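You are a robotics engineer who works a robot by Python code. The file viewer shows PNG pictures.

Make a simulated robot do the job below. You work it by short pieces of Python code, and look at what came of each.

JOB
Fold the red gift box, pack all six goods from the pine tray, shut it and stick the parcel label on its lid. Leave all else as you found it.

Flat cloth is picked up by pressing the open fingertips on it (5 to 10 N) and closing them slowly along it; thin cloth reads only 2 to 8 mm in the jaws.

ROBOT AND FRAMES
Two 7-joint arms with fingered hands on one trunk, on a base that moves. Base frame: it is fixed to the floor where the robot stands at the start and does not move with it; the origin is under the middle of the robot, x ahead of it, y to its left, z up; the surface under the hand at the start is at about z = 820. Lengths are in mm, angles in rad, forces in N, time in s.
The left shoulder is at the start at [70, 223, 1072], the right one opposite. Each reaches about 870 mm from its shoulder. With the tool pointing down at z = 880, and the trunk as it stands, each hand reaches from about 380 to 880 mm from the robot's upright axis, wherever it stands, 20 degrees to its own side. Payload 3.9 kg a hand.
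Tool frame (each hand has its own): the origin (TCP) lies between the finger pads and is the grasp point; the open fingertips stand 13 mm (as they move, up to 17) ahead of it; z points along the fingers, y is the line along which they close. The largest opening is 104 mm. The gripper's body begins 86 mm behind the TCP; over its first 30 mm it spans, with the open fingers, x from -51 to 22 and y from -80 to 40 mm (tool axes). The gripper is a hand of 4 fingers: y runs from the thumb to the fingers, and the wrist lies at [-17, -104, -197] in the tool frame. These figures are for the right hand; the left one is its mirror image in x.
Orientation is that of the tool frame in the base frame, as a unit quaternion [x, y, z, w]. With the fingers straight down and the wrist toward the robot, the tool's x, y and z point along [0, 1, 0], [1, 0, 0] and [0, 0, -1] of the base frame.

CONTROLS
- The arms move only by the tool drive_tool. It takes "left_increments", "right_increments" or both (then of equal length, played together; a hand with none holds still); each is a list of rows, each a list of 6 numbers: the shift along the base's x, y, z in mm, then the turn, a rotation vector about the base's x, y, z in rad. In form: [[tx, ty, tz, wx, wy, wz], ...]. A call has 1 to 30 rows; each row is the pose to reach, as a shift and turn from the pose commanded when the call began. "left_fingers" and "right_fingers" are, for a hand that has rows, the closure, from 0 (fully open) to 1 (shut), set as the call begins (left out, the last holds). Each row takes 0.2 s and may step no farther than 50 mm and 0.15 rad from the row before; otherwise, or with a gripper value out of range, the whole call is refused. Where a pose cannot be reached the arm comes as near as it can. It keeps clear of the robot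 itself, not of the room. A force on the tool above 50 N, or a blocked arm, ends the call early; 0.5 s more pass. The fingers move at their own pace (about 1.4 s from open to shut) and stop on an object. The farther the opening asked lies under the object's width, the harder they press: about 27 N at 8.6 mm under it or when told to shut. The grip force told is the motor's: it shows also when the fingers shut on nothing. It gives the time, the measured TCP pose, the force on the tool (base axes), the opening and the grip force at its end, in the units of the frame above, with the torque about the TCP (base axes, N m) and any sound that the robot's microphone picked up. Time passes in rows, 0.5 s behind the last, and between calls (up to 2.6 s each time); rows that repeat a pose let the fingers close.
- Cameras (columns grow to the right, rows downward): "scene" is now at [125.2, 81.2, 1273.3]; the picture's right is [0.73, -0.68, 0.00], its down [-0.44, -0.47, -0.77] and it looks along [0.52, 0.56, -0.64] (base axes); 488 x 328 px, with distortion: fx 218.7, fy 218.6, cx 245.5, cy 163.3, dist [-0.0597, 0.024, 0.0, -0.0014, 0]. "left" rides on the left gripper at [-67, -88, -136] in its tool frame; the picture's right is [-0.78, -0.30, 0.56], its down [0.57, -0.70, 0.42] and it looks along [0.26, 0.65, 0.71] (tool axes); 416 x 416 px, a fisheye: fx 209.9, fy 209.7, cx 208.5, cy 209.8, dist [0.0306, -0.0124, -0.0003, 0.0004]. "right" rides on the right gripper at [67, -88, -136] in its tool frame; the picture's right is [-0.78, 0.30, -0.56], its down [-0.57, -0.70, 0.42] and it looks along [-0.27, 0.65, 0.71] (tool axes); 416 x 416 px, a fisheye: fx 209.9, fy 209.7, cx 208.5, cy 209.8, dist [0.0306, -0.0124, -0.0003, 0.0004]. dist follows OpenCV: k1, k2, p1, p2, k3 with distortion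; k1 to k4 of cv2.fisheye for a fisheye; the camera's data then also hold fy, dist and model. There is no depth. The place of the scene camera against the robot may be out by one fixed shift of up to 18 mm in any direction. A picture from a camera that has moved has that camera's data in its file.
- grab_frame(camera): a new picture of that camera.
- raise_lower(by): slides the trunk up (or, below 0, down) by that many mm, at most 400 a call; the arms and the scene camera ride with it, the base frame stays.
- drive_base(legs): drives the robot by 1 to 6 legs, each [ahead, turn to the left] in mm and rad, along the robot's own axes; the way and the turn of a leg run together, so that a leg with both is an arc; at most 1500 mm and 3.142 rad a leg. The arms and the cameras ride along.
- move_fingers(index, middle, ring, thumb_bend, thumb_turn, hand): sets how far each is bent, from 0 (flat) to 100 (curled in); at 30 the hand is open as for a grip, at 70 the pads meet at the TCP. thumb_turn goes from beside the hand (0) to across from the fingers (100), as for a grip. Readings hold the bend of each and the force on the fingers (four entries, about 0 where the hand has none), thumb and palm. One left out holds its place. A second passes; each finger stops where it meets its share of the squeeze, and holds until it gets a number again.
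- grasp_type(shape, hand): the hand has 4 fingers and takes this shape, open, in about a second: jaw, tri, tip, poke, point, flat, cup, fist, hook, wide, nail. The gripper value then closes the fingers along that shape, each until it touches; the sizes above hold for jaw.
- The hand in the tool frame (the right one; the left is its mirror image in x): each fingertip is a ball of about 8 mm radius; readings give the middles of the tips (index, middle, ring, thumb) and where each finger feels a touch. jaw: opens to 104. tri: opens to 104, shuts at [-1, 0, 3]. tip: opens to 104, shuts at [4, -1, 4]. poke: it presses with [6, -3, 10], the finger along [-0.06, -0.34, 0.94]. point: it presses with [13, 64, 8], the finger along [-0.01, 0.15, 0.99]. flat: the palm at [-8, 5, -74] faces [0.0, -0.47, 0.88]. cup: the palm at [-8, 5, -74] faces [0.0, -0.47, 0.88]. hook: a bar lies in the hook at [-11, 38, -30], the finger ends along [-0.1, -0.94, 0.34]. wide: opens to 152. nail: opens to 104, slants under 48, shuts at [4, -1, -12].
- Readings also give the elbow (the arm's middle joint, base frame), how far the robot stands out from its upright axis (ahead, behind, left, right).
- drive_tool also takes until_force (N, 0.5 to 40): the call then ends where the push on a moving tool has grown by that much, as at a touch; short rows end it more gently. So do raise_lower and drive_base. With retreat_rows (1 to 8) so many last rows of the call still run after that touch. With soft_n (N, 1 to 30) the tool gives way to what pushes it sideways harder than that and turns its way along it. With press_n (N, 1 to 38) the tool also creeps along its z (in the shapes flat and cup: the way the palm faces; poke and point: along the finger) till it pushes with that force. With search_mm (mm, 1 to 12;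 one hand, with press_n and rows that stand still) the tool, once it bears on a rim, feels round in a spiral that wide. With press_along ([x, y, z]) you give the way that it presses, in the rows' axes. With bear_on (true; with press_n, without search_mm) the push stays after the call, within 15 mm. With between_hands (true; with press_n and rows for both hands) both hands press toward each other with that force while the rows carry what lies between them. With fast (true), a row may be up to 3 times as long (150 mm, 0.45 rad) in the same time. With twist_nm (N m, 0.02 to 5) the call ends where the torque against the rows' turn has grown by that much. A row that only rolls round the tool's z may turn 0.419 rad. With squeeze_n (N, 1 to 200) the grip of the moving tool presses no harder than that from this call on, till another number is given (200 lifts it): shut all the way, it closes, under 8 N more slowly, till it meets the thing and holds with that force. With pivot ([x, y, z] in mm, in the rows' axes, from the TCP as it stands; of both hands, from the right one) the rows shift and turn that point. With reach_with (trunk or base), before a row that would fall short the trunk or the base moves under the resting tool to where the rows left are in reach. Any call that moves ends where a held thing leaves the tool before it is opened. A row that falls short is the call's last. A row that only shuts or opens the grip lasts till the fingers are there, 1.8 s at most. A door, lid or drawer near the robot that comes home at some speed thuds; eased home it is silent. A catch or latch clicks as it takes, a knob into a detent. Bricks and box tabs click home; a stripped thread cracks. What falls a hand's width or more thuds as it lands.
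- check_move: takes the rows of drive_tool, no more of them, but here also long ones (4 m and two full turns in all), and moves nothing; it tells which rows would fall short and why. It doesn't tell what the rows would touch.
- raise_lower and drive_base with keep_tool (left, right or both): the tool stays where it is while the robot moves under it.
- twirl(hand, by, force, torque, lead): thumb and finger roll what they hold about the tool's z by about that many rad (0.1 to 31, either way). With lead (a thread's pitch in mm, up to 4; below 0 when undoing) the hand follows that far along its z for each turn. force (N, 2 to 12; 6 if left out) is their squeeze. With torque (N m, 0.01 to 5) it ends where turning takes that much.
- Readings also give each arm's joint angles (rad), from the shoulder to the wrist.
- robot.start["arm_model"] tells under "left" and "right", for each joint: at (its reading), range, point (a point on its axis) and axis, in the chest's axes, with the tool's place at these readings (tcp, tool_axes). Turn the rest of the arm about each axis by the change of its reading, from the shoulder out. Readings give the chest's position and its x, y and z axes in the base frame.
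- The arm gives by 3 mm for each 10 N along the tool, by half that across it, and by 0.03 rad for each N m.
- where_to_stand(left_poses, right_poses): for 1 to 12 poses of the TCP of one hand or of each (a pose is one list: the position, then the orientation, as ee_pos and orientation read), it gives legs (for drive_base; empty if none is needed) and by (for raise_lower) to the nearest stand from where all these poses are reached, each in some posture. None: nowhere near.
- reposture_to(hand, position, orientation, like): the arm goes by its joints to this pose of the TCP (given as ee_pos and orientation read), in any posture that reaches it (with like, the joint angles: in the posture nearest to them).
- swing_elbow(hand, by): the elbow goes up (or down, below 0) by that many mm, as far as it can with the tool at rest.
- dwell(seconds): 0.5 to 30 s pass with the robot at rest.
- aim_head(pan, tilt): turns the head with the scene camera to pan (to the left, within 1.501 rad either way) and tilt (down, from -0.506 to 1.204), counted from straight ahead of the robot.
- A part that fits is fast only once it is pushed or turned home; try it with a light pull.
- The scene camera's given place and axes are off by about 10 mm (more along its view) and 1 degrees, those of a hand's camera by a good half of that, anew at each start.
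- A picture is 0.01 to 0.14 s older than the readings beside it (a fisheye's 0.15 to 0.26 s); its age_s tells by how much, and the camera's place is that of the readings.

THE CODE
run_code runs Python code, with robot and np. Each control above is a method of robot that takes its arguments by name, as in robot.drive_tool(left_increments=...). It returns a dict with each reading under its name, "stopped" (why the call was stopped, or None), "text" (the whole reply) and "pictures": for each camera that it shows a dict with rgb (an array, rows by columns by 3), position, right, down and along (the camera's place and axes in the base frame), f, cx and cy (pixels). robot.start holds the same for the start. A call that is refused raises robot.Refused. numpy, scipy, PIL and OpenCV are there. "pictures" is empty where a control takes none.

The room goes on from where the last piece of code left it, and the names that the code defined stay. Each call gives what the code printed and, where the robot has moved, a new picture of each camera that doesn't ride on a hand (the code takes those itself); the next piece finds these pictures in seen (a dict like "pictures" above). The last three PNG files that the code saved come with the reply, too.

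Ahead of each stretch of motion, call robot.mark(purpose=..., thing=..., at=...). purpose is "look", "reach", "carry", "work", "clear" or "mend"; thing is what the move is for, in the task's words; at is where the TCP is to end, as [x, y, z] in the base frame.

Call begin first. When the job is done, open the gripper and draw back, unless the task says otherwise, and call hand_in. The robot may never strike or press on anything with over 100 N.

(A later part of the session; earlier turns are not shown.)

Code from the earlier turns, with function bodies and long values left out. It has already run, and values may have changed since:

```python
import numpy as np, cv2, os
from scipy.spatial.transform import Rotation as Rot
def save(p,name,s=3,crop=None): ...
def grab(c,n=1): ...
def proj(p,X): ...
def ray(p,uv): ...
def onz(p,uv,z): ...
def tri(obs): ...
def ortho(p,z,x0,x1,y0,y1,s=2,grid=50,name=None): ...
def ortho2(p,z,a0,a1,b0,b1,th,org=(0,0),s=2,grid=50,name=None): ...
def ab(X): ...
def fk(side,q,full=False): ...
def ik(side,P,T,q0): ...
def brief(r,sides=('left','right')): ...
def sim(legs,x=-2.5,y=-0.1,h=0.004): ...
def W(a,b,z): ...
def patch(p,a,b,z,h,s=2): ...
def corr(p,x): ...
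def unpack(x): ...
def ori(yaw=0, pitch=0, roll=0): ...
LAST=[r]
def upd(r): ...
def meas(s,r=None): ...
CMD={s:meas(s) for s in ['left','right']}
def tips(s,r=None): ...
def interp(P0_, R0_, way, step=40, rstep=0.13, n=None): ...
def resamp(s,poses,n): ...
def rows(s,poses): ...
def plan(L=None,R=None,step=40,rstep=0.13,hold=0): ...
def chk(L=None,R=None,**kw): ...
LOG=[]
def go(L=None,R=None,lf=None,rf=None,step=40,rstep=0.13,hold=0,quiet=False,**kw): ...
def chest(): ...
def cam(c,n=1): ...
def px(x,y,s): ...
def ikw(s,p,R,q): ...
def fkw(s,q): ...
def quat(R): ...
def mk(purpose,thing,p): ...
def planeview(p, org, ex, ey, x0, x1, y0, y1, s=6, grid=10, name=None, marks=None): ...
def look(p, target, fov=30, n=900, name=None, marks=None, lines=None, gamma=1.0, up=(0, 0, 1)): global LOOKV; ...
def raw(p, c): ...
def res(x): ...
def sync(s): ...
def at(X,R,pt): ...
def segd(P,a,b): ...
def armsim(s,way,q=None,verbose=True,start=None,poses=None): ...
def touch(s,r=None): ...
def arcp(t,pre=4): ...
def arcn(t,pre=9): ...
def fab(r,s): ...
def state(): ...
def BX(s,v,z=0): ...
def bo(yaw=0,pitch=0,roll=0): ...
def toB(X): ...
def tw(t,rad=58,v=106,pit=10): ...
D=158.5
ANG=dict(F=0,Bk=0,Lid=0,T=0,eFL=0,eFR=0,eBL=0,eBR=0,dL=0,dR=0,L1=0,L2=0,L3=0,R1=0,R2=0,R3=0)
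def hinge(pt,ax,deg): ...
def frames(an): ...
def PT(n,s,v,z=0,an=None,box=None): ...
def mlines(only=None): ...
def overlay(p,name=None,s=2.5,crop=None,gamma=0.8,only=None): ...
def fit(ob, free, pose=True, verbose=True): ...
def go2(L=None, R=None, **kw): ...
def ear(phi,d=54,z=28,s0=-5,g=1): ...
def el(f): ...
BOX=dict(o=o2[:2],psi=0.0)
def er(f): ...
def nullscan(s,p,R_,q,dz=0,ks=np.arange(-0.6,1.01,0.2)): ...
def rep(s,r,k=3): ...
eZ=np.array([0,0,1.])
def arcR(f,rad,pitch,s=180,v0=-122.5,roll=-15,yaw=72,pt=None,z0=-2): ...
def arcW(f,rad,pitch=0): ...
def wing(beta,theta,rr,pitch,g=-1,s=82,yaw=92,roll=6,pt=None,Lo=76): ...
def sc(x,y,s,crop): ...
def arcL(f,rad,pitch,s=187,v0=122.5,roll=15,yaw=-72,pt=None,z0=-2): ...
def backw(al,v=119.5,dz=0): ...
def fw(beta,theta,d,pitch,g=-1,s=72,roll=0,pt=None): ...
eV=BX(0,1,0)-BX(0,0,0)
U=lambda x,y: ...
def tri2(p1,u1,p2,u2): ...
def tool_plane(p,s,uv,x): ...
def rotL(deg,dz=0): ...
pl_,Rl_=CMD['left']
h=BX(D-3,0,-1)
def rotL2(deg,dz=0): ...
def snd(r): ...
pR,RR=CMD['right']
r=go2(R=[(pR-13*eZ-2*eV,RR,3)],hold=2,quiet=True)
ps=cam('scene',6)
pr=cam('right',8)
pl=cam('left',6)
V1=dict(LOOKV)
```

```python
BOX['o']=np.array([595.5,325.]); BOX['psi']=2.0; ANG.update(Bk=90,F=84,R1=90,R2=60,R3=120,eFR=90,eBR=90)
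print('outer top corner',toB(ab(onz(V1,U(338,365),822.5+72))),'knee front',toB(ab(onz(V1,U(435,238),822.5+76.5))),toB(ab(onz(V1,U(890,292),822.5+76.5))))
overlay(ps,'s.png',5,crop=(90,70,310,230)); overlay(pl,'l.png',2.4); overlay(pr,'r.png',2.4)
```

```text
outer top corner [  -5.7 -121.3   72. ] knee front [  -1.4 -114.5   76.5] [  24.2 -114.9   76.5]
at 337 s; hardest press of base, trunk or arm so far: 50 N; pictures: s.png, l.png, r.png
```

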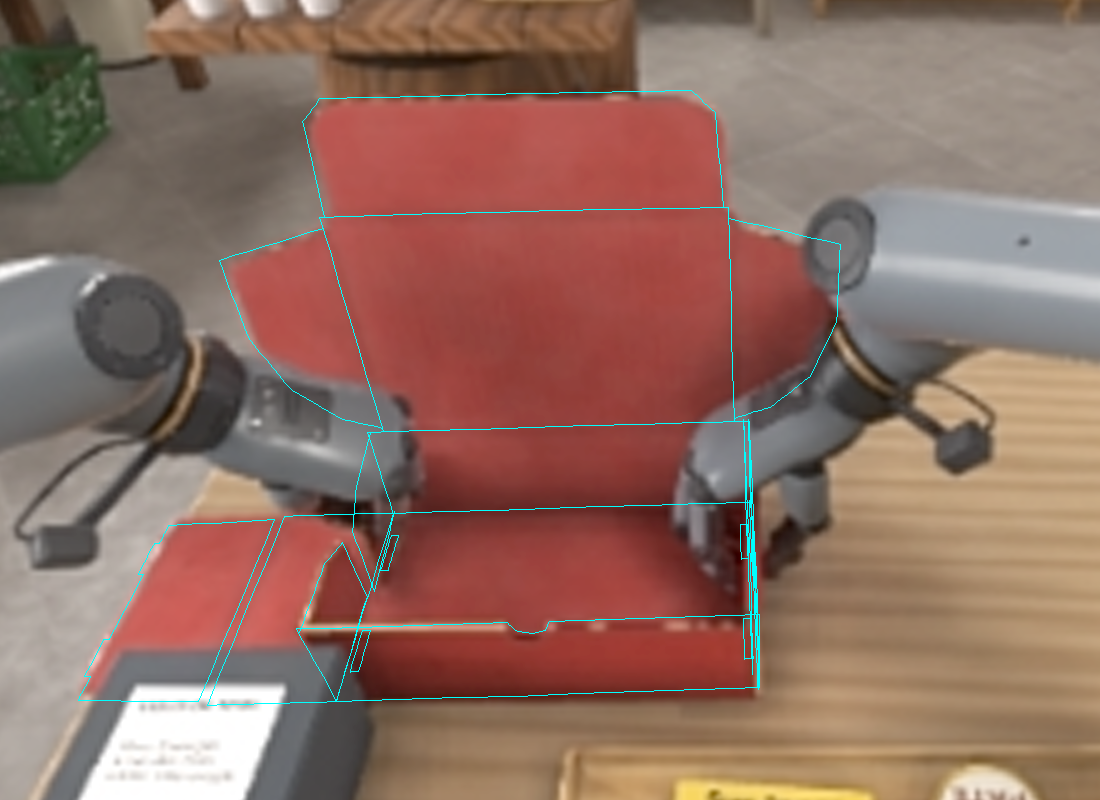

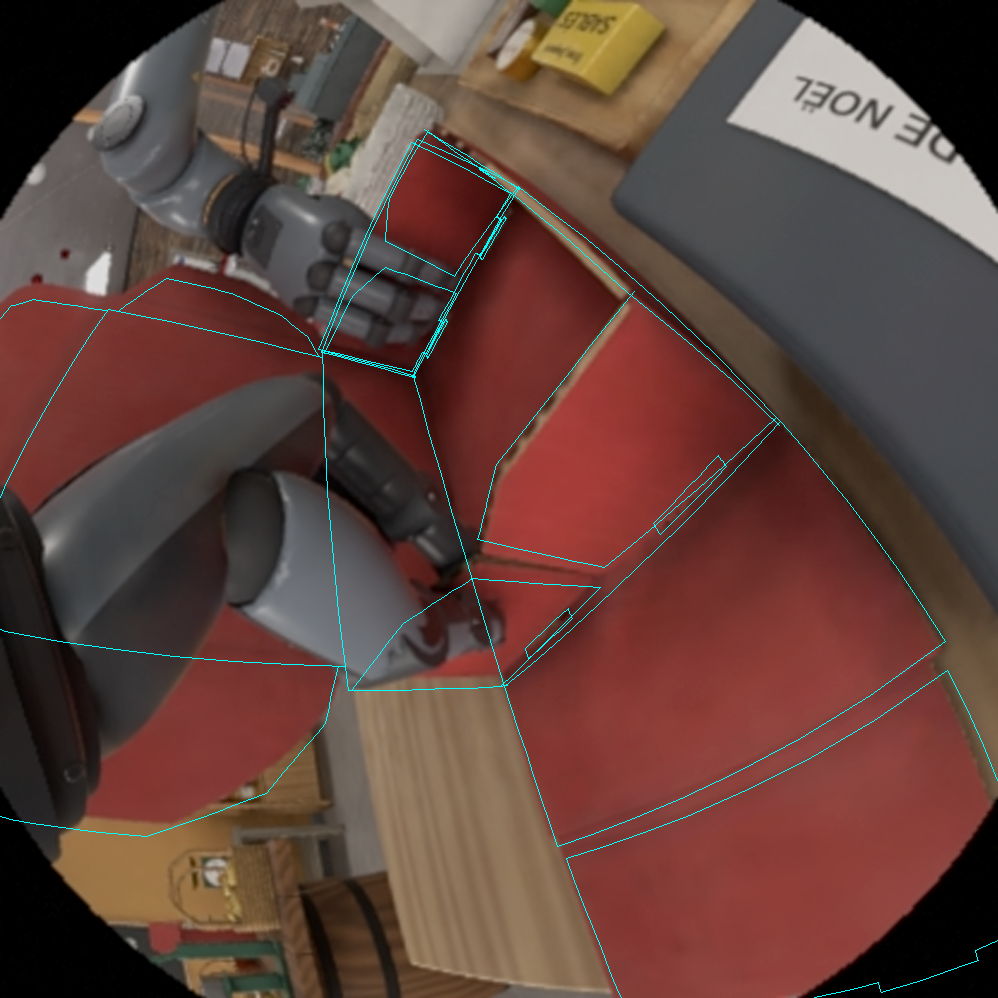

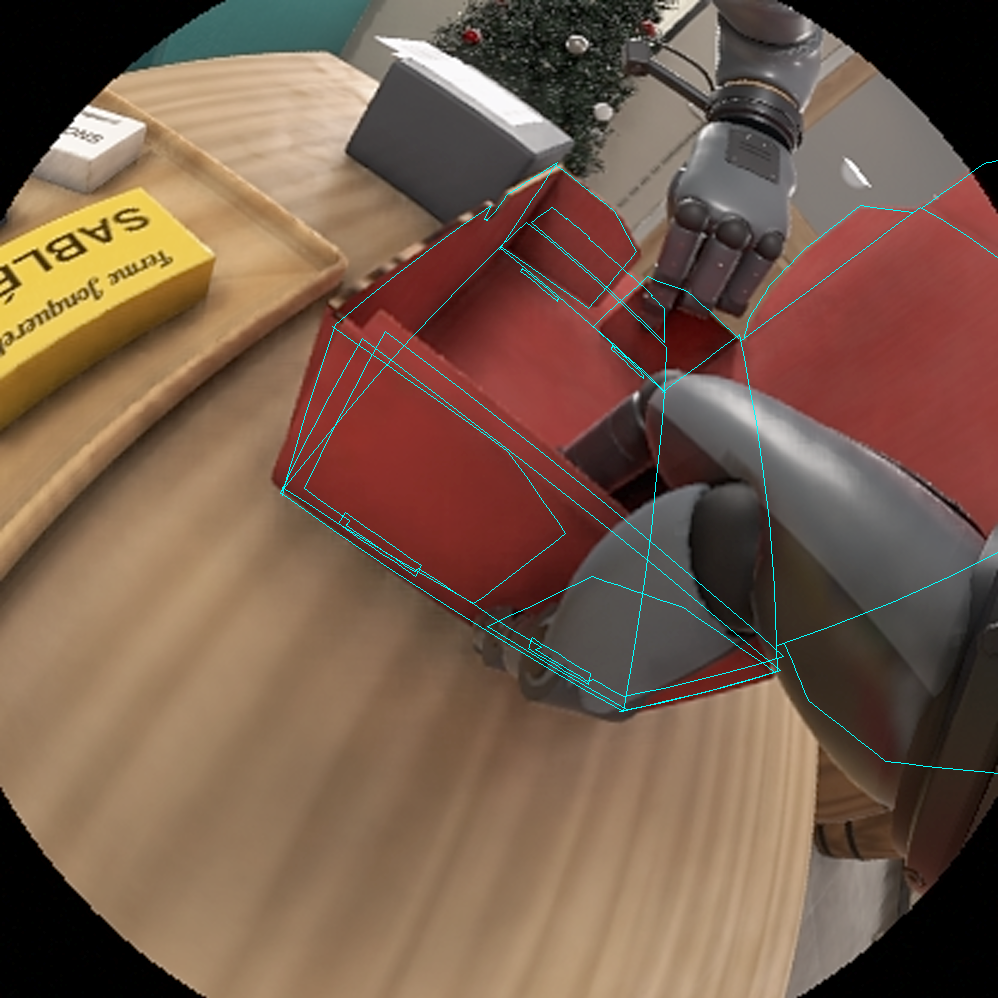

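```python
BOX['o']=np.array([593.5,325.]); BOX['psi']=1.2; eV=BX(0,1,0)-BX(0,0,0); eS=BX(1,0,0)-BX(0,0,0)
print('knee',toB(ab(onz(V1,U(435,238),822.5+76.5))),toB(ab(onz(V1,U(890,292),822.5+76.5))), toB(tips('right')))
Rk=bo(-90,0,29); IDX=np.array([-7,6,4.])
pl_,Rl_=CMD['left']
wl=[(pl_+[-3,0,62],Rl_),(at(BX(60,20,112),Rk,IDX),Rk),(at(BX(13,-118,102),Rk,IDX),Rk)]
armsim('left',wl)
mk('reach','top of the right side wall of the gift box',wl[-1][0])
r=go(L=[(pl_+[0,0,2],Rl_),(pl_+[0,0,4],Rl_),(pl_+[0,0,10],Rl_)],lf=0.65,quiet=True); rep('left',r)
r=go(L=wl[:1],step=26,quiet=True); sync('left')
r=go(L=wl[1:],lf=1,step=35,quiet=True); rep('left',r,0); print(r['left_fingertips'],toB(tips('left'))); rep('right',r); snd(r)
ps=cam('scene',4); pr=cam('right',6); pl=cam('left',6)
look(pl,BX(25,-115,75),fov=50,name='l.png',gamma=0.6); VL=dict(LOOKV)
look(pr,BX(15,-118,85),fov=60,name='r.png',gamma=0.6); V1=dict(LOOKV)
look(ps,BX(15,-118,110),fov=25,name='s.png',gamma=0.7)
```

```text
knee [   2.2 -114.6   76.5] [  27.8 -114.6   76.5] [[  73.9 -107.9   15.6]
 [  93.5 -106.8   16.4]
 [ 111.9 -107.5   18.4]
 [  83.1 -127.4   16.5]]
[695. 436. 895.] e0 el[ 299.  656. 1147.] wr[ 624.  535. 1082.] card659 [ 1.06  1.32 -1.11  1.7   1.95 -0.77 -1.22]
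[694. 436. 926.] e0 el[ 295.  659. 1159.] wr[ 622.  535. 1113.] card658 [ 1.1   1.36 -1.09  1.73  1.97 -0.82 -1.19]
[676. 394. 934.] e0 el[ 291.  661. 1164.] wr[ 598.  495. 1117.] card656 [ 1.11  1.38 -1.12  1.89  1.86 -0.73 -1.05]
[657. 352. 941.] e0 el[ 291.  661. 1166.] wr[ 574.  455. 1121.] card614 [ 1.13  1.38 -1.14  2.02  1.7  -0.66 -0.88]
[642. 306. 938.] e0 el[ 306.  651. 1158.] wr[ 560.  409. 1118.] card566 [ 1.14  1.32 -1.18  2.09  1.49 -0.65 -0.66]
[628. 260. 935.] e0 el[ 326.  637. 1144.] wr[ 545.  362. 1115.] card518 [ 1.14  1.22 -1.2   2.13  1.29 -0.67 -0.46]
[613. 213. 931.] e0 el[ 347.  617. 1128.] wr[ 530.  316. 1111.] card470 [ 1.15  1.11 -1.21  2.15  1.12 -0.73 -0.29]
338.9 None tip [105.  135.7  50.5] F [-0.5  0.2  0.7] touch None ff [0.0, 0.0, 0.0, 0.1, 0.1, 0.0] []
342.1 None tip [  11.2 -115.2   99.2] F [ 0.6 -0.4  0.4] touch None ff [0.0, 0.0, 0.0, 0.0, 0.1, 0.0] []
[[-6.2, 4.2, 4.9], [11.6, -4.0, -45.8], [30.1, -6.8, -54.2], [-0.4, -7.9, 2.8]] [[  11.2 -115.2   99.2]
 [   2.3 -107.5  152.2]
 [  14.4 -104.8  168.6]
 [  15.2 -103.1  103.9]]
342.1 None tip [  84.4 -127.5   17.5] F [-3.7 -2.3 18.3] touch [[8.2, 5.9, 3.0], [-11.3, 5.7, 1.9], [-29.5, 5.1, -0.4], [-1.5, -2.4, 0.4]] ff [13.5, 6.8, 2.0, 0.1, 26.0, 0.1] []
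SOUND []
at 342 s; hardest press of base, trunk or arm so far: 50 N; pictures: scene, l.png, r.png, s.png
```

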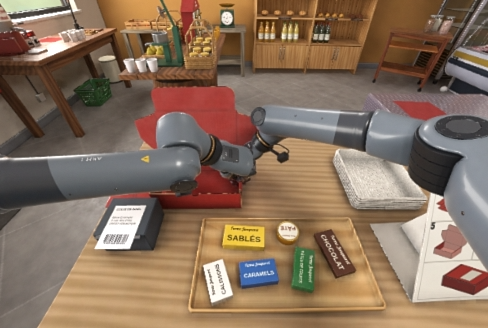

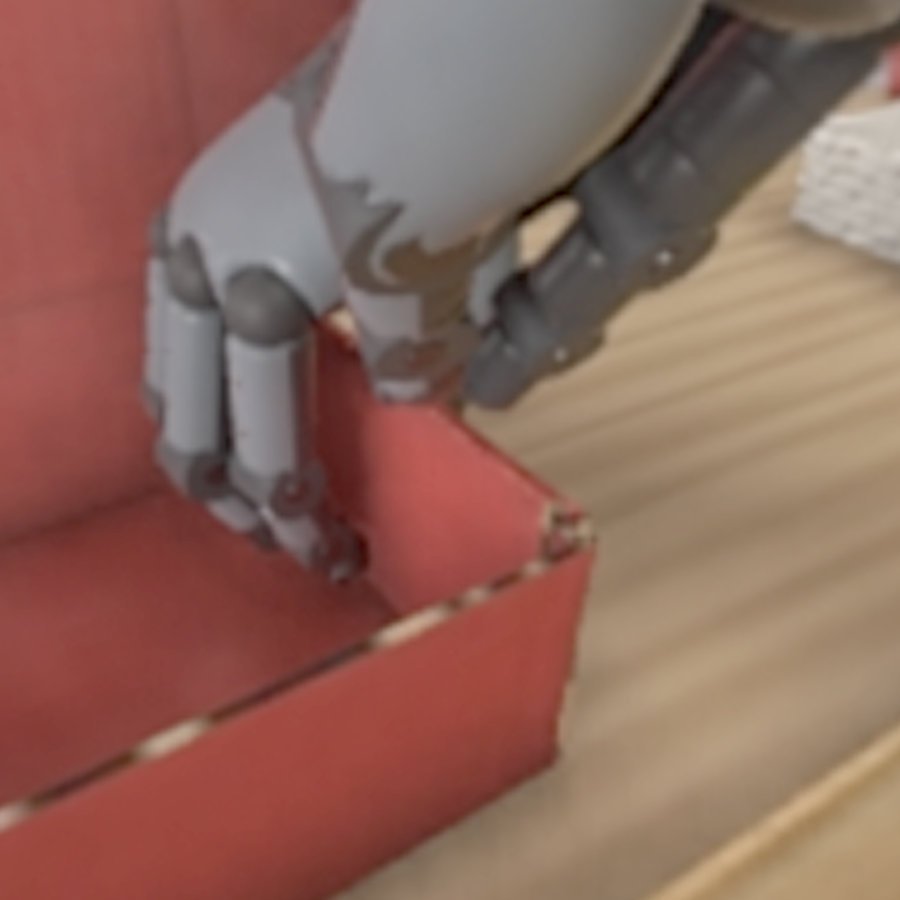

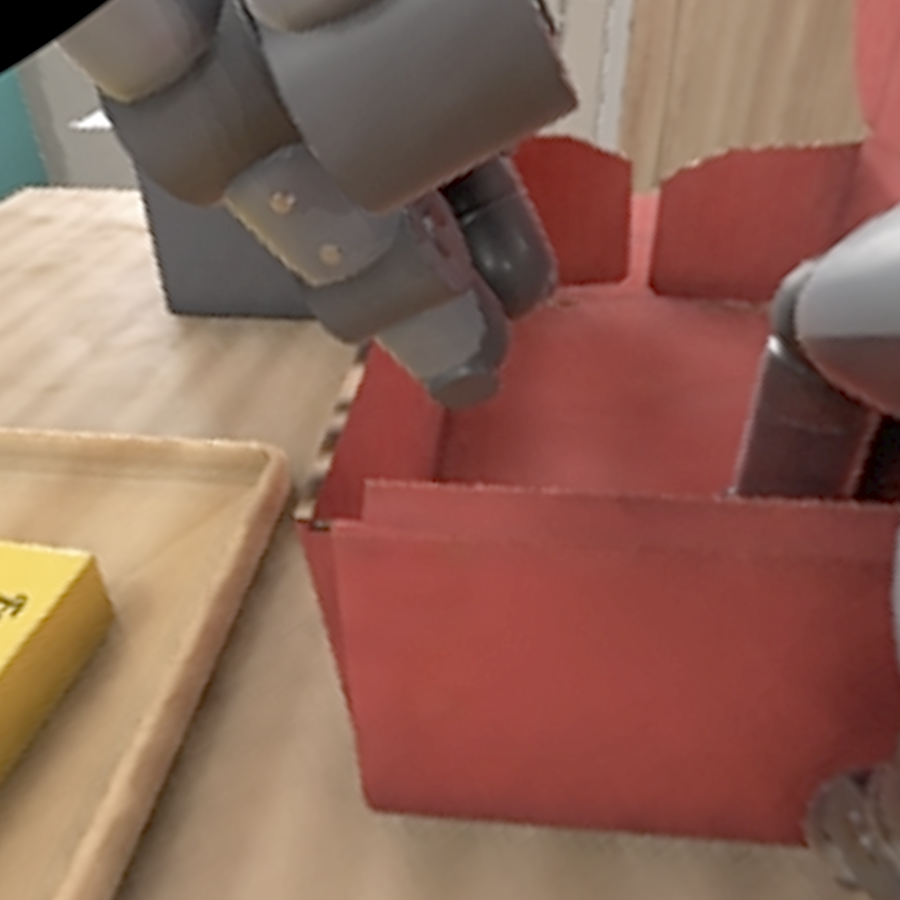

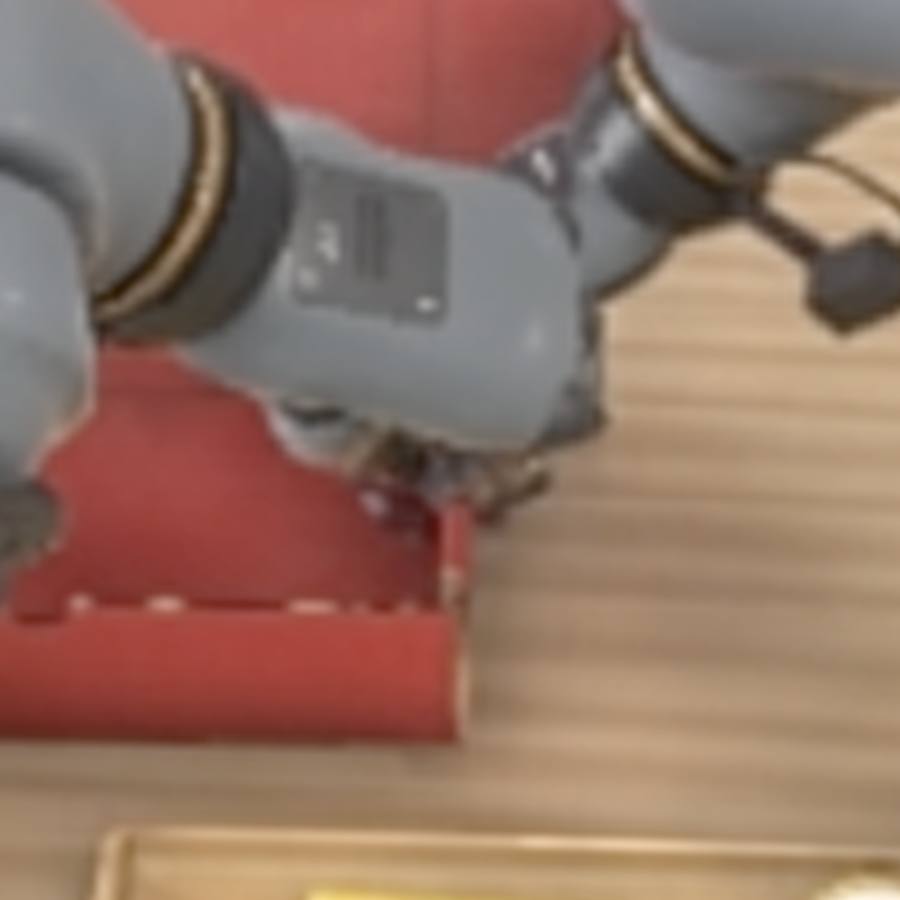

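```python
a1=toB(ab(onz(VL,U(545,503),822.5+76))); a2=toB(ab(onz(VL,U(590,525),822.5+72.5))); a3=toB(ab(onz(VL,U(440,408),822.5+76))); print(a1,a2,a3)
print(tri2(VL,U(545,503),V1,U(366,481)))
tv=(a1[1]+a3[1])/2-3
t=toB(tips('left')[0]); p,R_=CMD['left']
mk('work','top of the right side wall: press the tabs home',p-17*eZ)
r=go(L=[(p+(15-t[0])*eS+(tv-t[1])*eV-8*eZ,R_,8),(p+(15-t[0])*eS+(tv-t[1])*eV-20*eZ,R_,3)],until_force=3,quiet=True); rep('left',r,0); print(r['left_fingertips'][0],toB(tips('left'))); snd(r)
pr=cam('right',6); look(pr,BX(15,-118,80),fov=30,name='r.png',gamma=0.6)
pl=cam('left',6); look(pl,BX(15,-115,80),fov=25,name='l.png',gamma=0.6)
```

```text
[  -1.6 -118.6   76. ] [  -8.4 -124.3   72.5] [  38.8 -121.9   76. ]
(array([   0.6, -117.5,   76.8]), np.float64(5.1))
344.4 None tip [  13.4 -105.4   87.3] F [-0.6 -0.4  0.3] touch None ff [0.0, 0.0, 0.1, 0.0, 0.0, 0.0] []
[-5.6, -12.8, -2.1] [[  13.4 -105.4   87.3]
 [   1.3 -118.2  142.5]
 [  14.3 -114.3  159.6]
 [  21.9 -123.4   93.7]]
SOUND []
at 344 s; hardest press of base, trunk or arm so far: 50 N; pictures: scene, r.png, l.png
```

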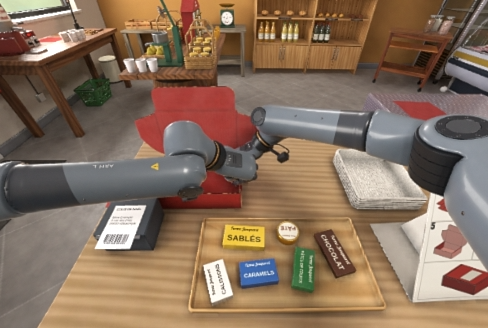

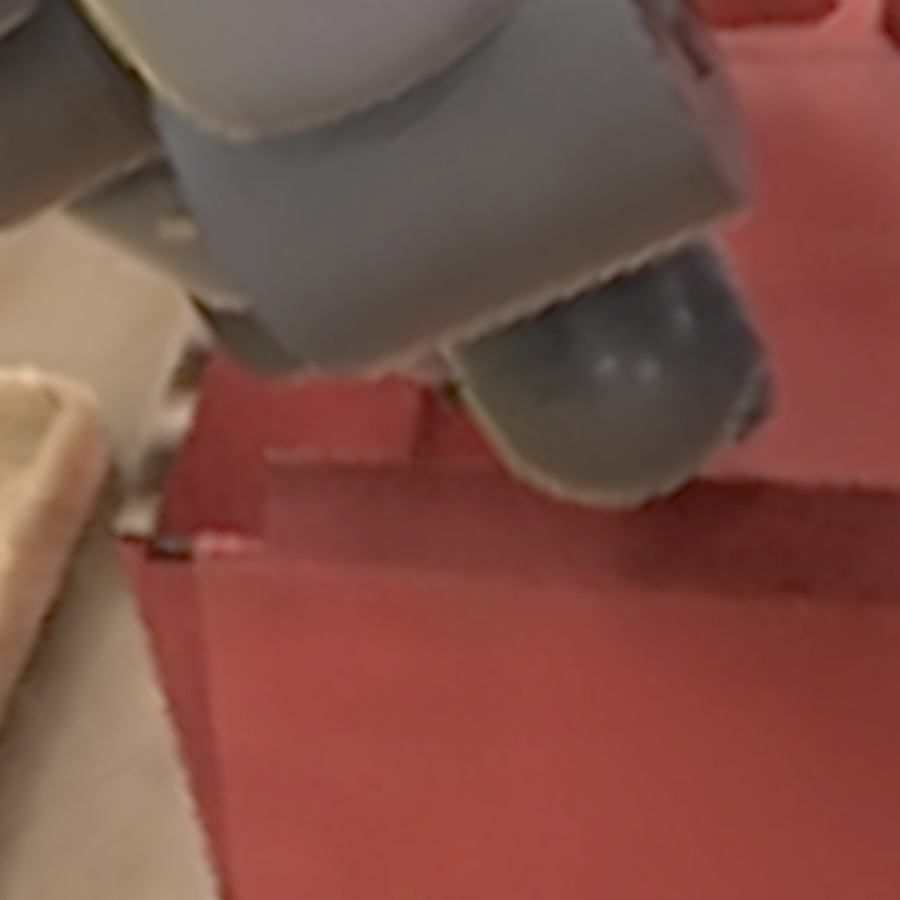

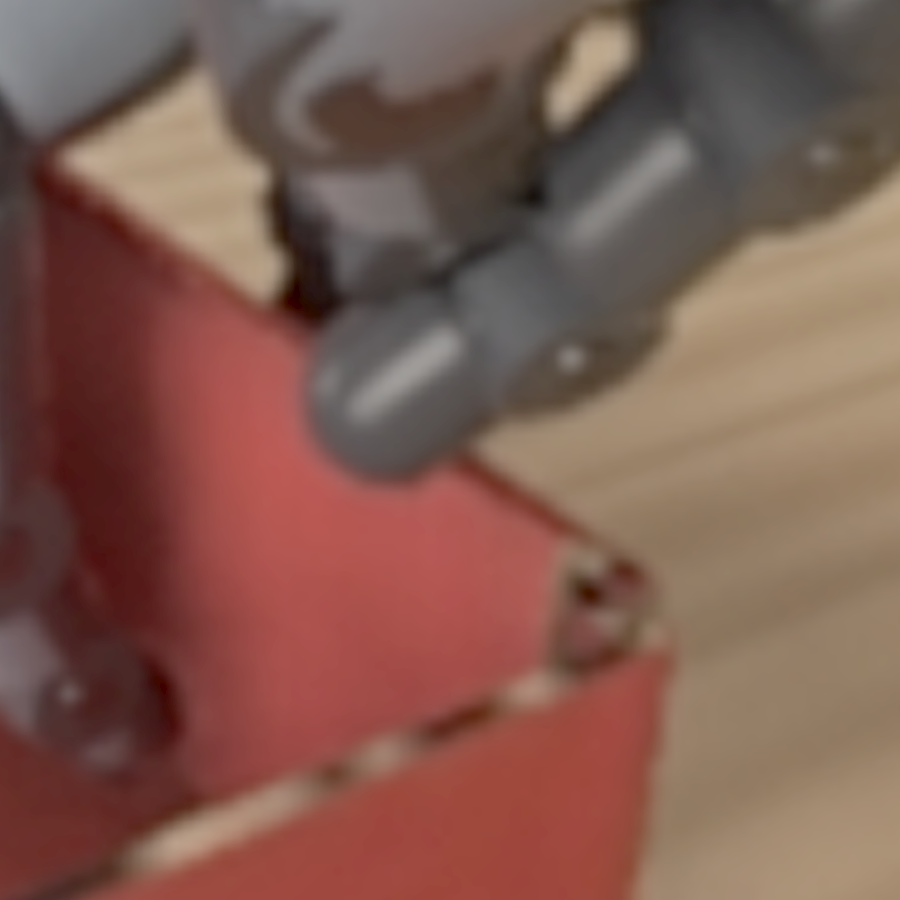

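```python
p,R_=CMD['left']
r=go(L=[(p+8*eZ+4*eV,R_)],quiet=True)
r=upd(robot.grasp_type(shape='poke',hand='left')); print(r['left_fingertips'],toB(tips('left'))); rep('left',r,0)
pr=cam('right',6); look(pr,BX(15,-118,85),fov=50,name='r.png',gamma=0.6); V1=dict(LOOKV)
pl=cam('left',6); look(pl,BX(15,-115,80),fov=25,name='l.png',gamma=0.6); VL=dict(LOOKV)
```

```text
[[-5.5, -7.6, -0.3], [11.1, -2.9, -39.6], [30.2, -6.5, -48.8], [-17.5, 2.6, -33.0]] [[  15.8 -106.3   94.4]
 [  11.3 -111.2  136.8]
 [  23.6 -107.6  154.1]
 [ -10.5 -116.7  117.2]]
346.6 None tip [  15.8 -106.3   94.4] F [ 1.2 -0.5  0.7] touch None ff [0.0, 0.0, 0.0, 0.0, 0.0, 0.1] []
at 347 s; hardest press of base, trunk or arm so far: 50 N; pictures: scene, r.png, l.png
```

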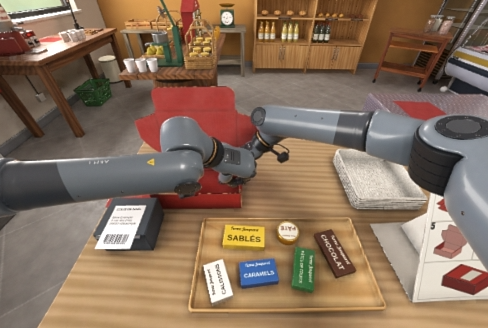

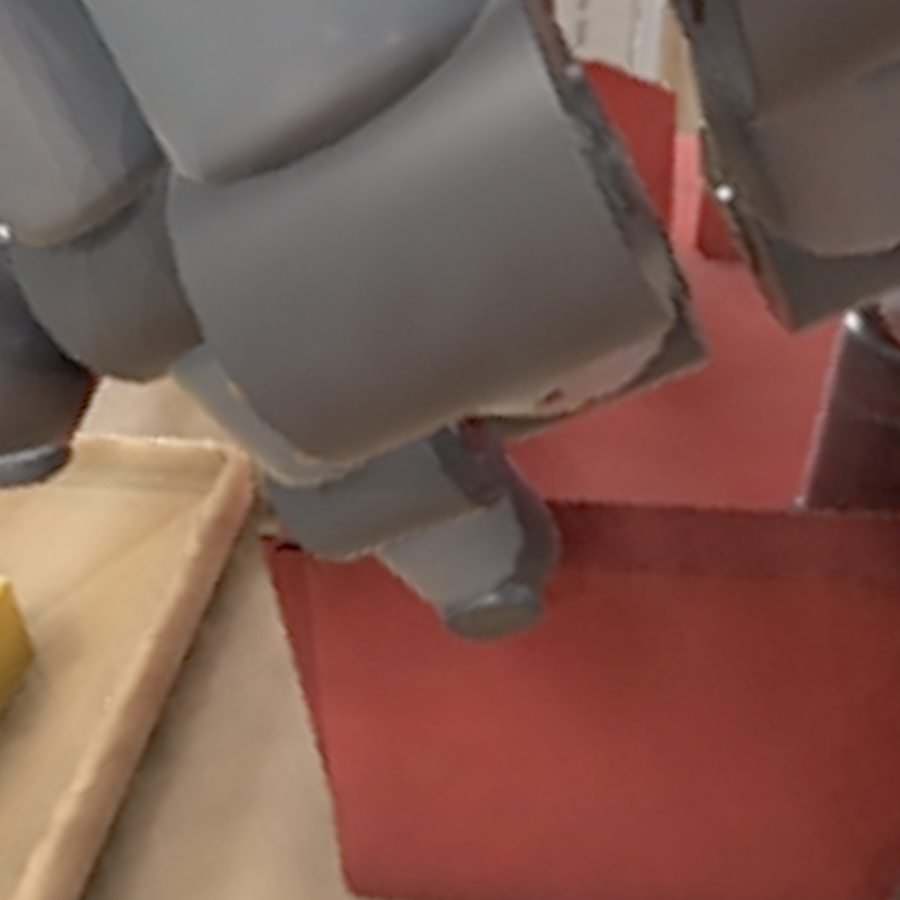

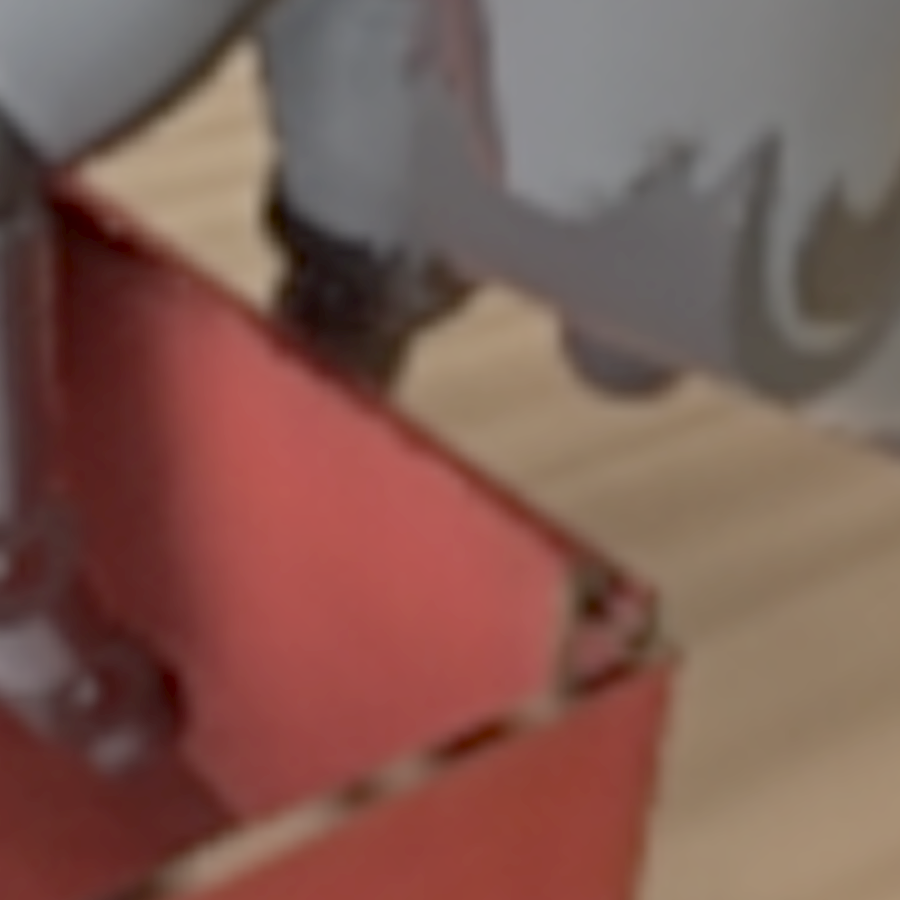

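```python
print(BOX, CMD)
r=LAST[-1]
print(type(LAST),len(LAST))
print(r['text'])
import dis
pl=cam('left'); pr=cam('right'); ps=cam('scene')
save(pl,'l.png',2); save(pr,'r.png',2); save(ps,'s.png',2)
```

```text
{'o': array([593.5, 325. ]), 'psi': 1.2} {'left': (array([616.90886536, 209.41488856, 919.39214617]), array([[ 0.87442789,  0.02094242,  0.48470329],
       [ 0.01831665, -0.99978068,  0.01015309],
       [ 0.48480962,  0.        , -0.87461971]])), 'right': (array([678.95423843, 204.66183188, 826.1       ]), array([[-9.99390827e-01, -3.48994967e-02, -1.38398974e-18],
       [-3.48994967e-02,  9.99390827e-01,  1.44959337e-17],
       [-1.07331427e-18, -9.06831864e-18, -1.00000000e+00]]))}
<class 'list'> 1
t: 346.6
left_ee_pos: [492.5, 427.2, 919.3]
left_orientation: [0.948, 0.196, 0.244, -0.053]
left_ft_force: [1.3, 0.0, 0.7]
left_torque: [0.03, 0.0, 0.02]
left_gripper_width: 0.0
left_gripper_force: 0.1
left_shape: poke
left_bend: [74.0, 90.0, 92.0, 100.0, 85.0]
left_finger forces: [0.0, 0.0, 0.0, 0.0, 0.0, 0.1]
left_fingertips: [[-5.5, -7.6, -0.3], [11.1, -2.9, -39.6], [30.2, -6.5, -48.8], [-17.5, 2.6, -33.0]]
left_joint angles: [1.204, 1.107, -1.292, 2.128, 1.11, -0.684, -0.26]
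left_elbow: [99.4, 701.2, 1133.5]
right_ee_pos: [551.2, 447.1, 840.1]
right_orientation: [-0.209, 0.978, 0.002, 0.003]
right_ft_force: [-3.5, -4.2, 19.5]
right_torque: [0.03, 0.01, 0.01]
right_gripper_width: 11.1
right_gripper_force: 26.9
right_shape: jaw
right_bend: [69.0, 69.0, 69.0, 66.0, 100.0]
right_finger forces: [13.7, 7.1, 2.1, 0.1, 25.5, 0.0]
right_fingertips: [[8.3, 10.9, 2.2], [-11.3, 11.7, 1.5], [-29.7, 10.7, -0.3], [-0.6, -8.8, 0.9]]
right_touch: [[7.8, 6.7, 2.8], [-11.5, 5.7, 2.2], [-29.9, 5.3, -1.0], [-0.5, -3.0, 1.0]]
right_joint angles: [1.518, 0.593, -1.578, 1.169, 2.3, -0.885, -1.042]
right_elbow: [425.5, 82.1, 1152.2]
trunk travel left (down, up): [-586.0, 354.0]
robot x, y, heading: [-25.8, 199.4, 0.379]
stands out: [694.0, 235.0, 488.0, 352.0]
chest position: [-26.5, 197.1, 1131.6]
chest axes: [[0.9295, 0.3688, 0.0029], [-0.3688, 0.9295, 0.0004], [-0.0026, -0.0015, 1.0]]
head pan, tilt: [0.0, 0.721]
hardest press of base, trunk or arm so far: 50 N
stops so far: 1
at 347 s; hardest press of base, trunk or arm so far: 50 N; pictures: l.png, r.png, s.png
```

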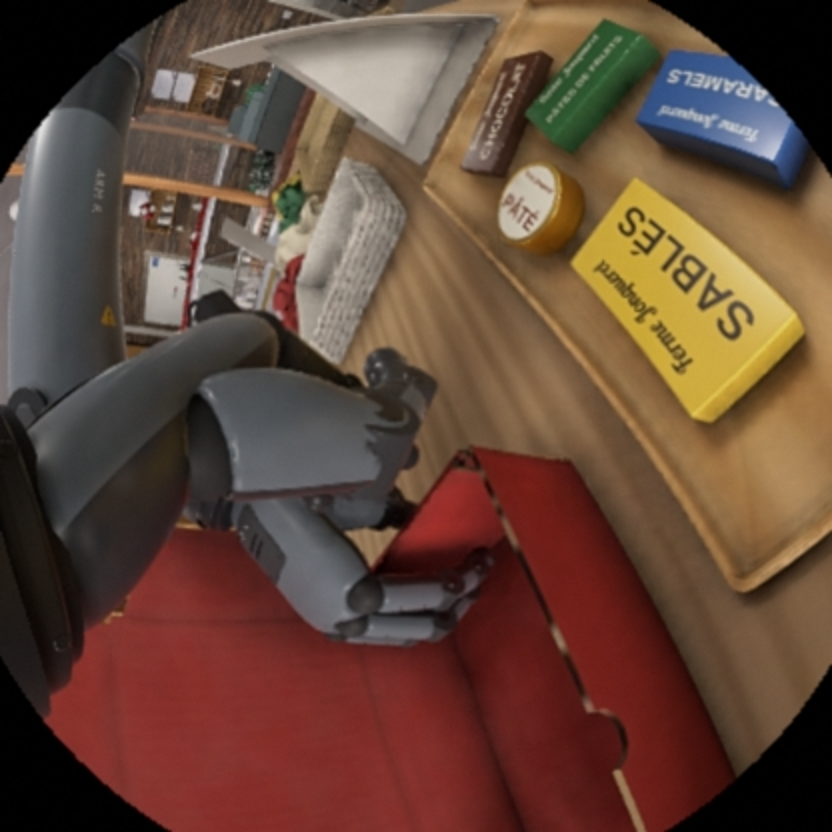

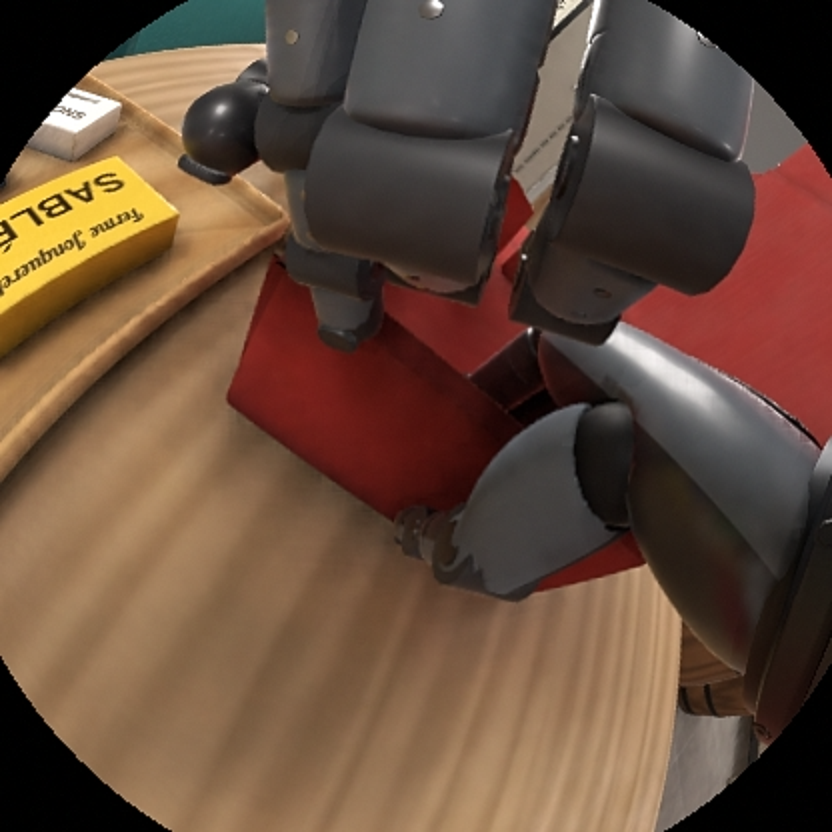

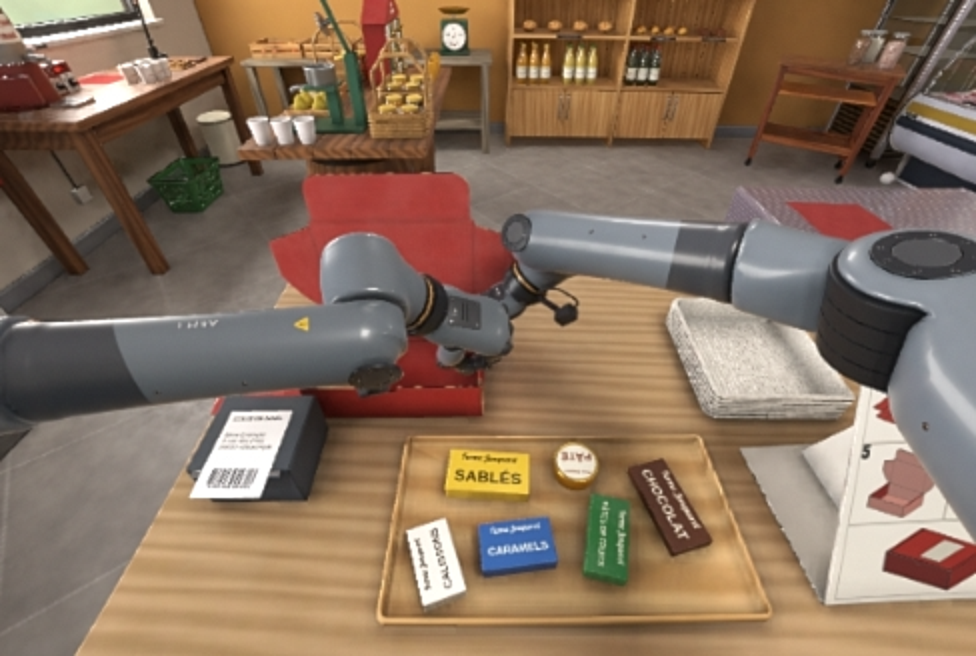

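```python
mk('work','right inner wall: press its top down',BX(20,-118.5,80))
RP=bo(-90,0,29)
ball=np.array([-5.5,-6.5,1.0])
r=go(L=[(at(BX(20,-118.5,91),RP,ball),RP)],quiet=True)
rep('left',r,0); print(r['left_fingertips'])
ball=np.array(r['left_fingertips'][0])
r=go(L=[(at(BX(20,-118.5,76),RP,ball),RP,3)],until_force=4,quiet=True)
rep('left',r,0); snd(r); print(r['stopped'], r.get('left_touch'), r['left_fingertips'][0], fab('left',r) if True else '')
pl=cam('left'); pr=cam('right')
look(pr,BX(30,-118,70),fov=50,n=800,name='r.png')
look(pl,BX(10,-118,70),fov=40,n=800,name='l.png')
```

```text
347.3 None tip [  16.3 -112.5   92.6] F [ 0.5 -0.2  0.3] touch None ff [0.0, 0.0, 0.0, 0.0, 0.0, 0.1] []
[[-6.1, -11.5, -1.1], [10.9, -2.5, -45.1], [30.1, -6.6, -53.7], [-17.9, 0.5, -34.5]]
348.7 stopped in row 5 (left hand): the force  tip [  19.6 -112.3   84.5] F [-1.5  2.9  1.6] touch [[-9.8, -9.0, 4.5], None, None, None] ff [1.9, 0.0, 0.1, 0.0, 0.0, 0.0] []
SOUND []
Traceback (most recent call last):
  File "code142", line 8, in <module>
    rep('left',r,0); snd(r); print(r['stopped'], r.get('left_touch'), r['left_fingertips'][0], fab('left',r) if True else '')
                                                                                               ~~~^^^^^^^^^^
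  File "code43", line 10, in fab
    return ab(r.get(s+'_mean force',r[s+'_ft_force']))
              ^^^^^
AttributeError: 'str' object has no attribute 'get'
at 349 s; hardest press of base, trunk or arm so far: 50 N; pictures: scene
```

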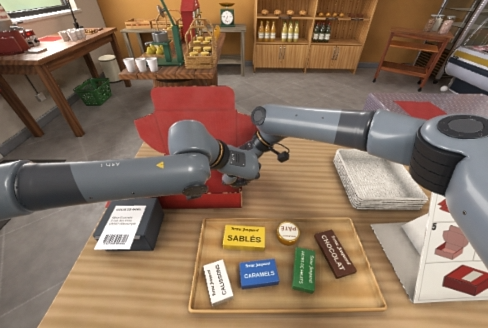

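```python
print(r['text'])
print(CMD['left'][0], meas('left')[0])
pl=cam('left'); pr=cam('right')
T=tips('left'); print(T)
look(pr,BX(30,-118,70),fov=50,n=800,name='r.png',gamma=0.7)
look(pl,BX(10,-118,70),fov=40,n=800,name='l.png',gamma=0.7)
```

```text
t: 348.7
left_ee_pos: [501.8, 419.9, 907.7]
left_orientation: [0.949, 0.196, 0.243, -0.053]
left_ft_force: [-2.6, 2.1, 1.6]
left_torque: [0.04, 0.01, 0.01]
left_gripper_width: 0.0
left_gripper_force: 0.1
left_shape: poke
left_bend: [75.0, 93.0, 95.0, 100.0, 85.0]
left_finger forces: [1.9, 0.0, 0.1, 0.0, 0.0, 0.0]
left_fingertips: [[-6.4, -12.0, -2.6], [10.9, -2.5, -45.1], [30.1, -6.6, -53.7], [-17.9, 0.5, -34.5]]
left_touch: [[-9.8, -9.0, 4.5], -, -, -]
left_joint angles: [1.196, 1.056, -1.3, 2.089, 1.073, -0.686, -0.244]
left_elbow: [106.3, 693.5, 1123.5]
right_ee_pos: [555.0, 446.4, 840.1]
right_orientation: [-0.21, 0.978, 0.004, 0.005]
right_ft_force: [0.2, -0.9, 3.7]
right_torque: [0.03, 0.06, 0.02]
right_gripper_width: 10.1
right_gripper_force: 27.1
right_shape: jaw
right_bend: [69.0, 68.0, 68.0, 66.0, 100.0]
right_finger forces: [12.4, 6.6, 2.2, 0.0, 22.4, 0.0]
right_fingertips: [[8.3, 10.9, 2.2], [-10.8, 11.5, 3.4], [-29.7, 10.7, -0.3], [-0.6, -8.8, 0.9]]
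right_touch: [[8.0, 5.8, 3.3], [-11.3, 5.7, 2.6], [-29.7, 4.5, -1.3], [-0.7, -2.7, 1.2]]
right_joint angles: [1.52, 0.6, -1.574, 1.18, 2.293, -0.883, -1.037]
right_elbow: [425.9, 79.8, 1150.7]
left joints allow a turn about the tool's z of: [1.396, -2.618]
trunk travel left (down, up): [-584.0, 356.0]
robot x, y, heading: [-25.7, 199.4, 0.381]
stands out: [695.0, 235.0, 479.0, 353.0]
chest position: [-23.5, 198.5, 1131.1]
chest axes: [[0.9294, 0.3692, 0.001], [-0.3692, 0.9294, -0.0002], [-0.001, -0.0002, 1.0]]
head pan, tilt: [0.0, 0.721]
hardest press of base, trunk or arm so far: 50 N
stops so far: 1
stopped in row 5 (left hand): the force on the tool changed by as much as was asked; the commanded pose now lies on the row's line, as far along as the tool got
[622.5581668  201.34691196 907.7       ] [622.5581668  201.34691196 907.7       ]
[[615.4022837  213.17765985 906.96058039]
 [610.33971981 203.30647855 952.48771765]
 [622.92206949 207.62942909 969.29267451]
 [590.281269   199.93290237 929.31278431]]
at 349 s; hardest press of base, trunk or arm so far: 50 N; pictures: r.png, l.png
```

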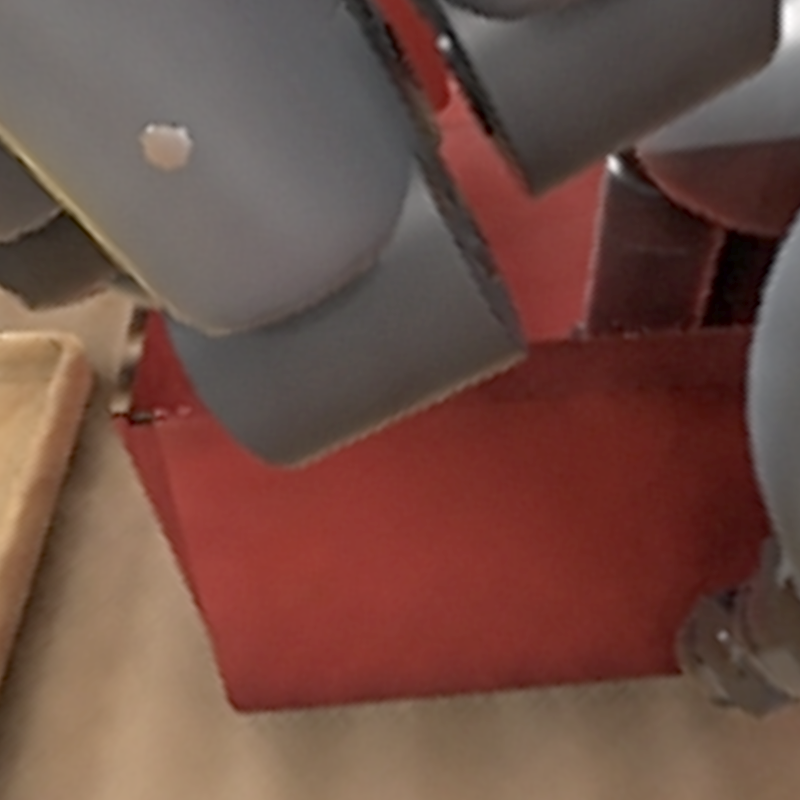

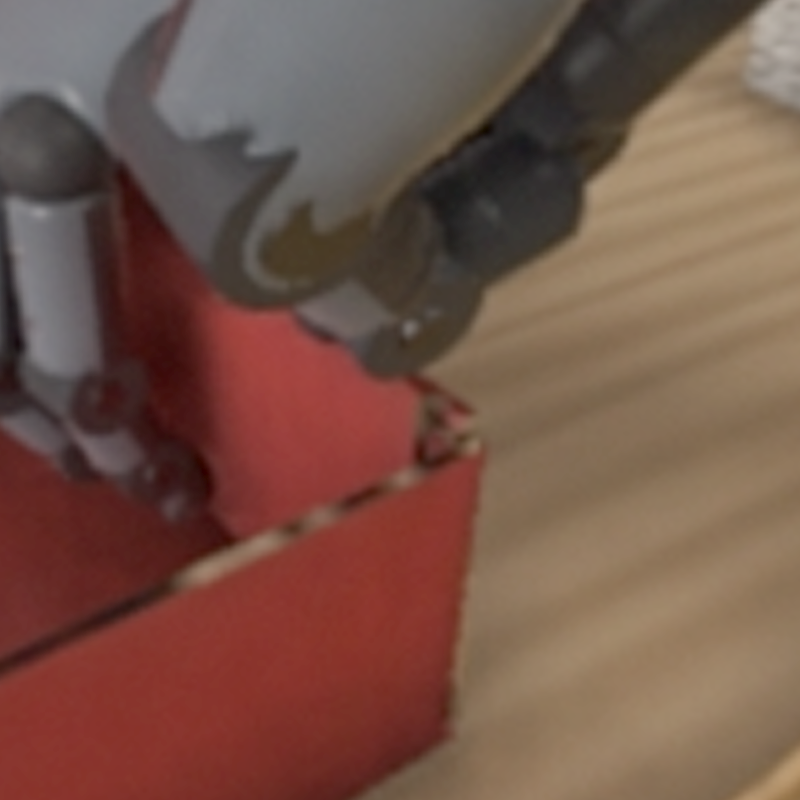

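```python
sync('right'); sync('left')
ball=np.array(r['left_fingertips'][0])
pR,RR=CMD['right']
r=go(L=[(at(BX(20,-114,88),RP,ball),RP),(at(BX(20,-117.5,86),RP,ball),RP)],R=[(pR,RR),(pR,RR)],squeeze_n=12,quiet=True)
rep('left',r,0); print(r['left_fingertips'][0], r['right_gripper_force'], r['right_gripper_width'])
pL,_=CMD['left']
r=go(L=[(pL,RP)],hold=7,press_n=18,press_along=[0,0,-1],quiet=True)
rep('left',r,0); snd(r); print(r['left_fingertips'][0], r['left_bend'], r['right_ft_force'], r['right_gripper_width'])
print(r['text'][-500:])
pl=cam('left'); pr=cam('right')
look(pr,BX(30,-118,70),fov=50,n=800,name='r.png',gamma=0.7)
look(pl,BX(10,-118,70),fov=40,n=800,name='l.png',gamma=0.7)
```

```text
350.4 None tip [  17.3 -117.6   88.4] F [ 0.2 -0.5 -0.4] touch None ff [0.0, 0.0, 0.0, 0.0, 0.0, 0.0] []
[-5.8, -13.4, -2.8] 11.9 11.0
352.5 None tip [  18.6 -122.2   81. ] F [ 0.9 -1.6 14.1] touch [[-10.5, -8.7, 6.8], None, None, None] ff [19.7, 0.1, 0.0, 0.1, 0.0, 0.0] []
SOUND []
[-5.6, -10.3, -1.2] [74.0, 93.0, 95.0, 100.0, 85.0] [2.0, 0.9, 5.0] 9.9
8, 0.599, -1.574, 1.176, 2.292, -0.88, -1.038]
right_elbow: [426.8, 83.6, 1152.5]
left joints allow a turn about the tool's z of: [1.396, -2.793]
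trunk travel left (down, up): [-584.0, 356.0]
robot x, y, heading: [-25.8, 199.4, 0.381]
stands out: [694.0, 235.0, 474.0, 353.0]
chest position: [-25.9, 198.9, 1131.6]
chest axes: [[0.9293, 0.3693, 0.0026], [-0.3694, 0.9293, -0.0002], [-0.0025, -0.0008, 1.0]]
head pan, tilt: [0.0, 0.721]
hardest press of base, trunk or arm so far: 50 N
stops so far: 1
at 352 s; hardest press of base, trunk or arm so far: 50 N; pictures: scene, r.png, l.png
```

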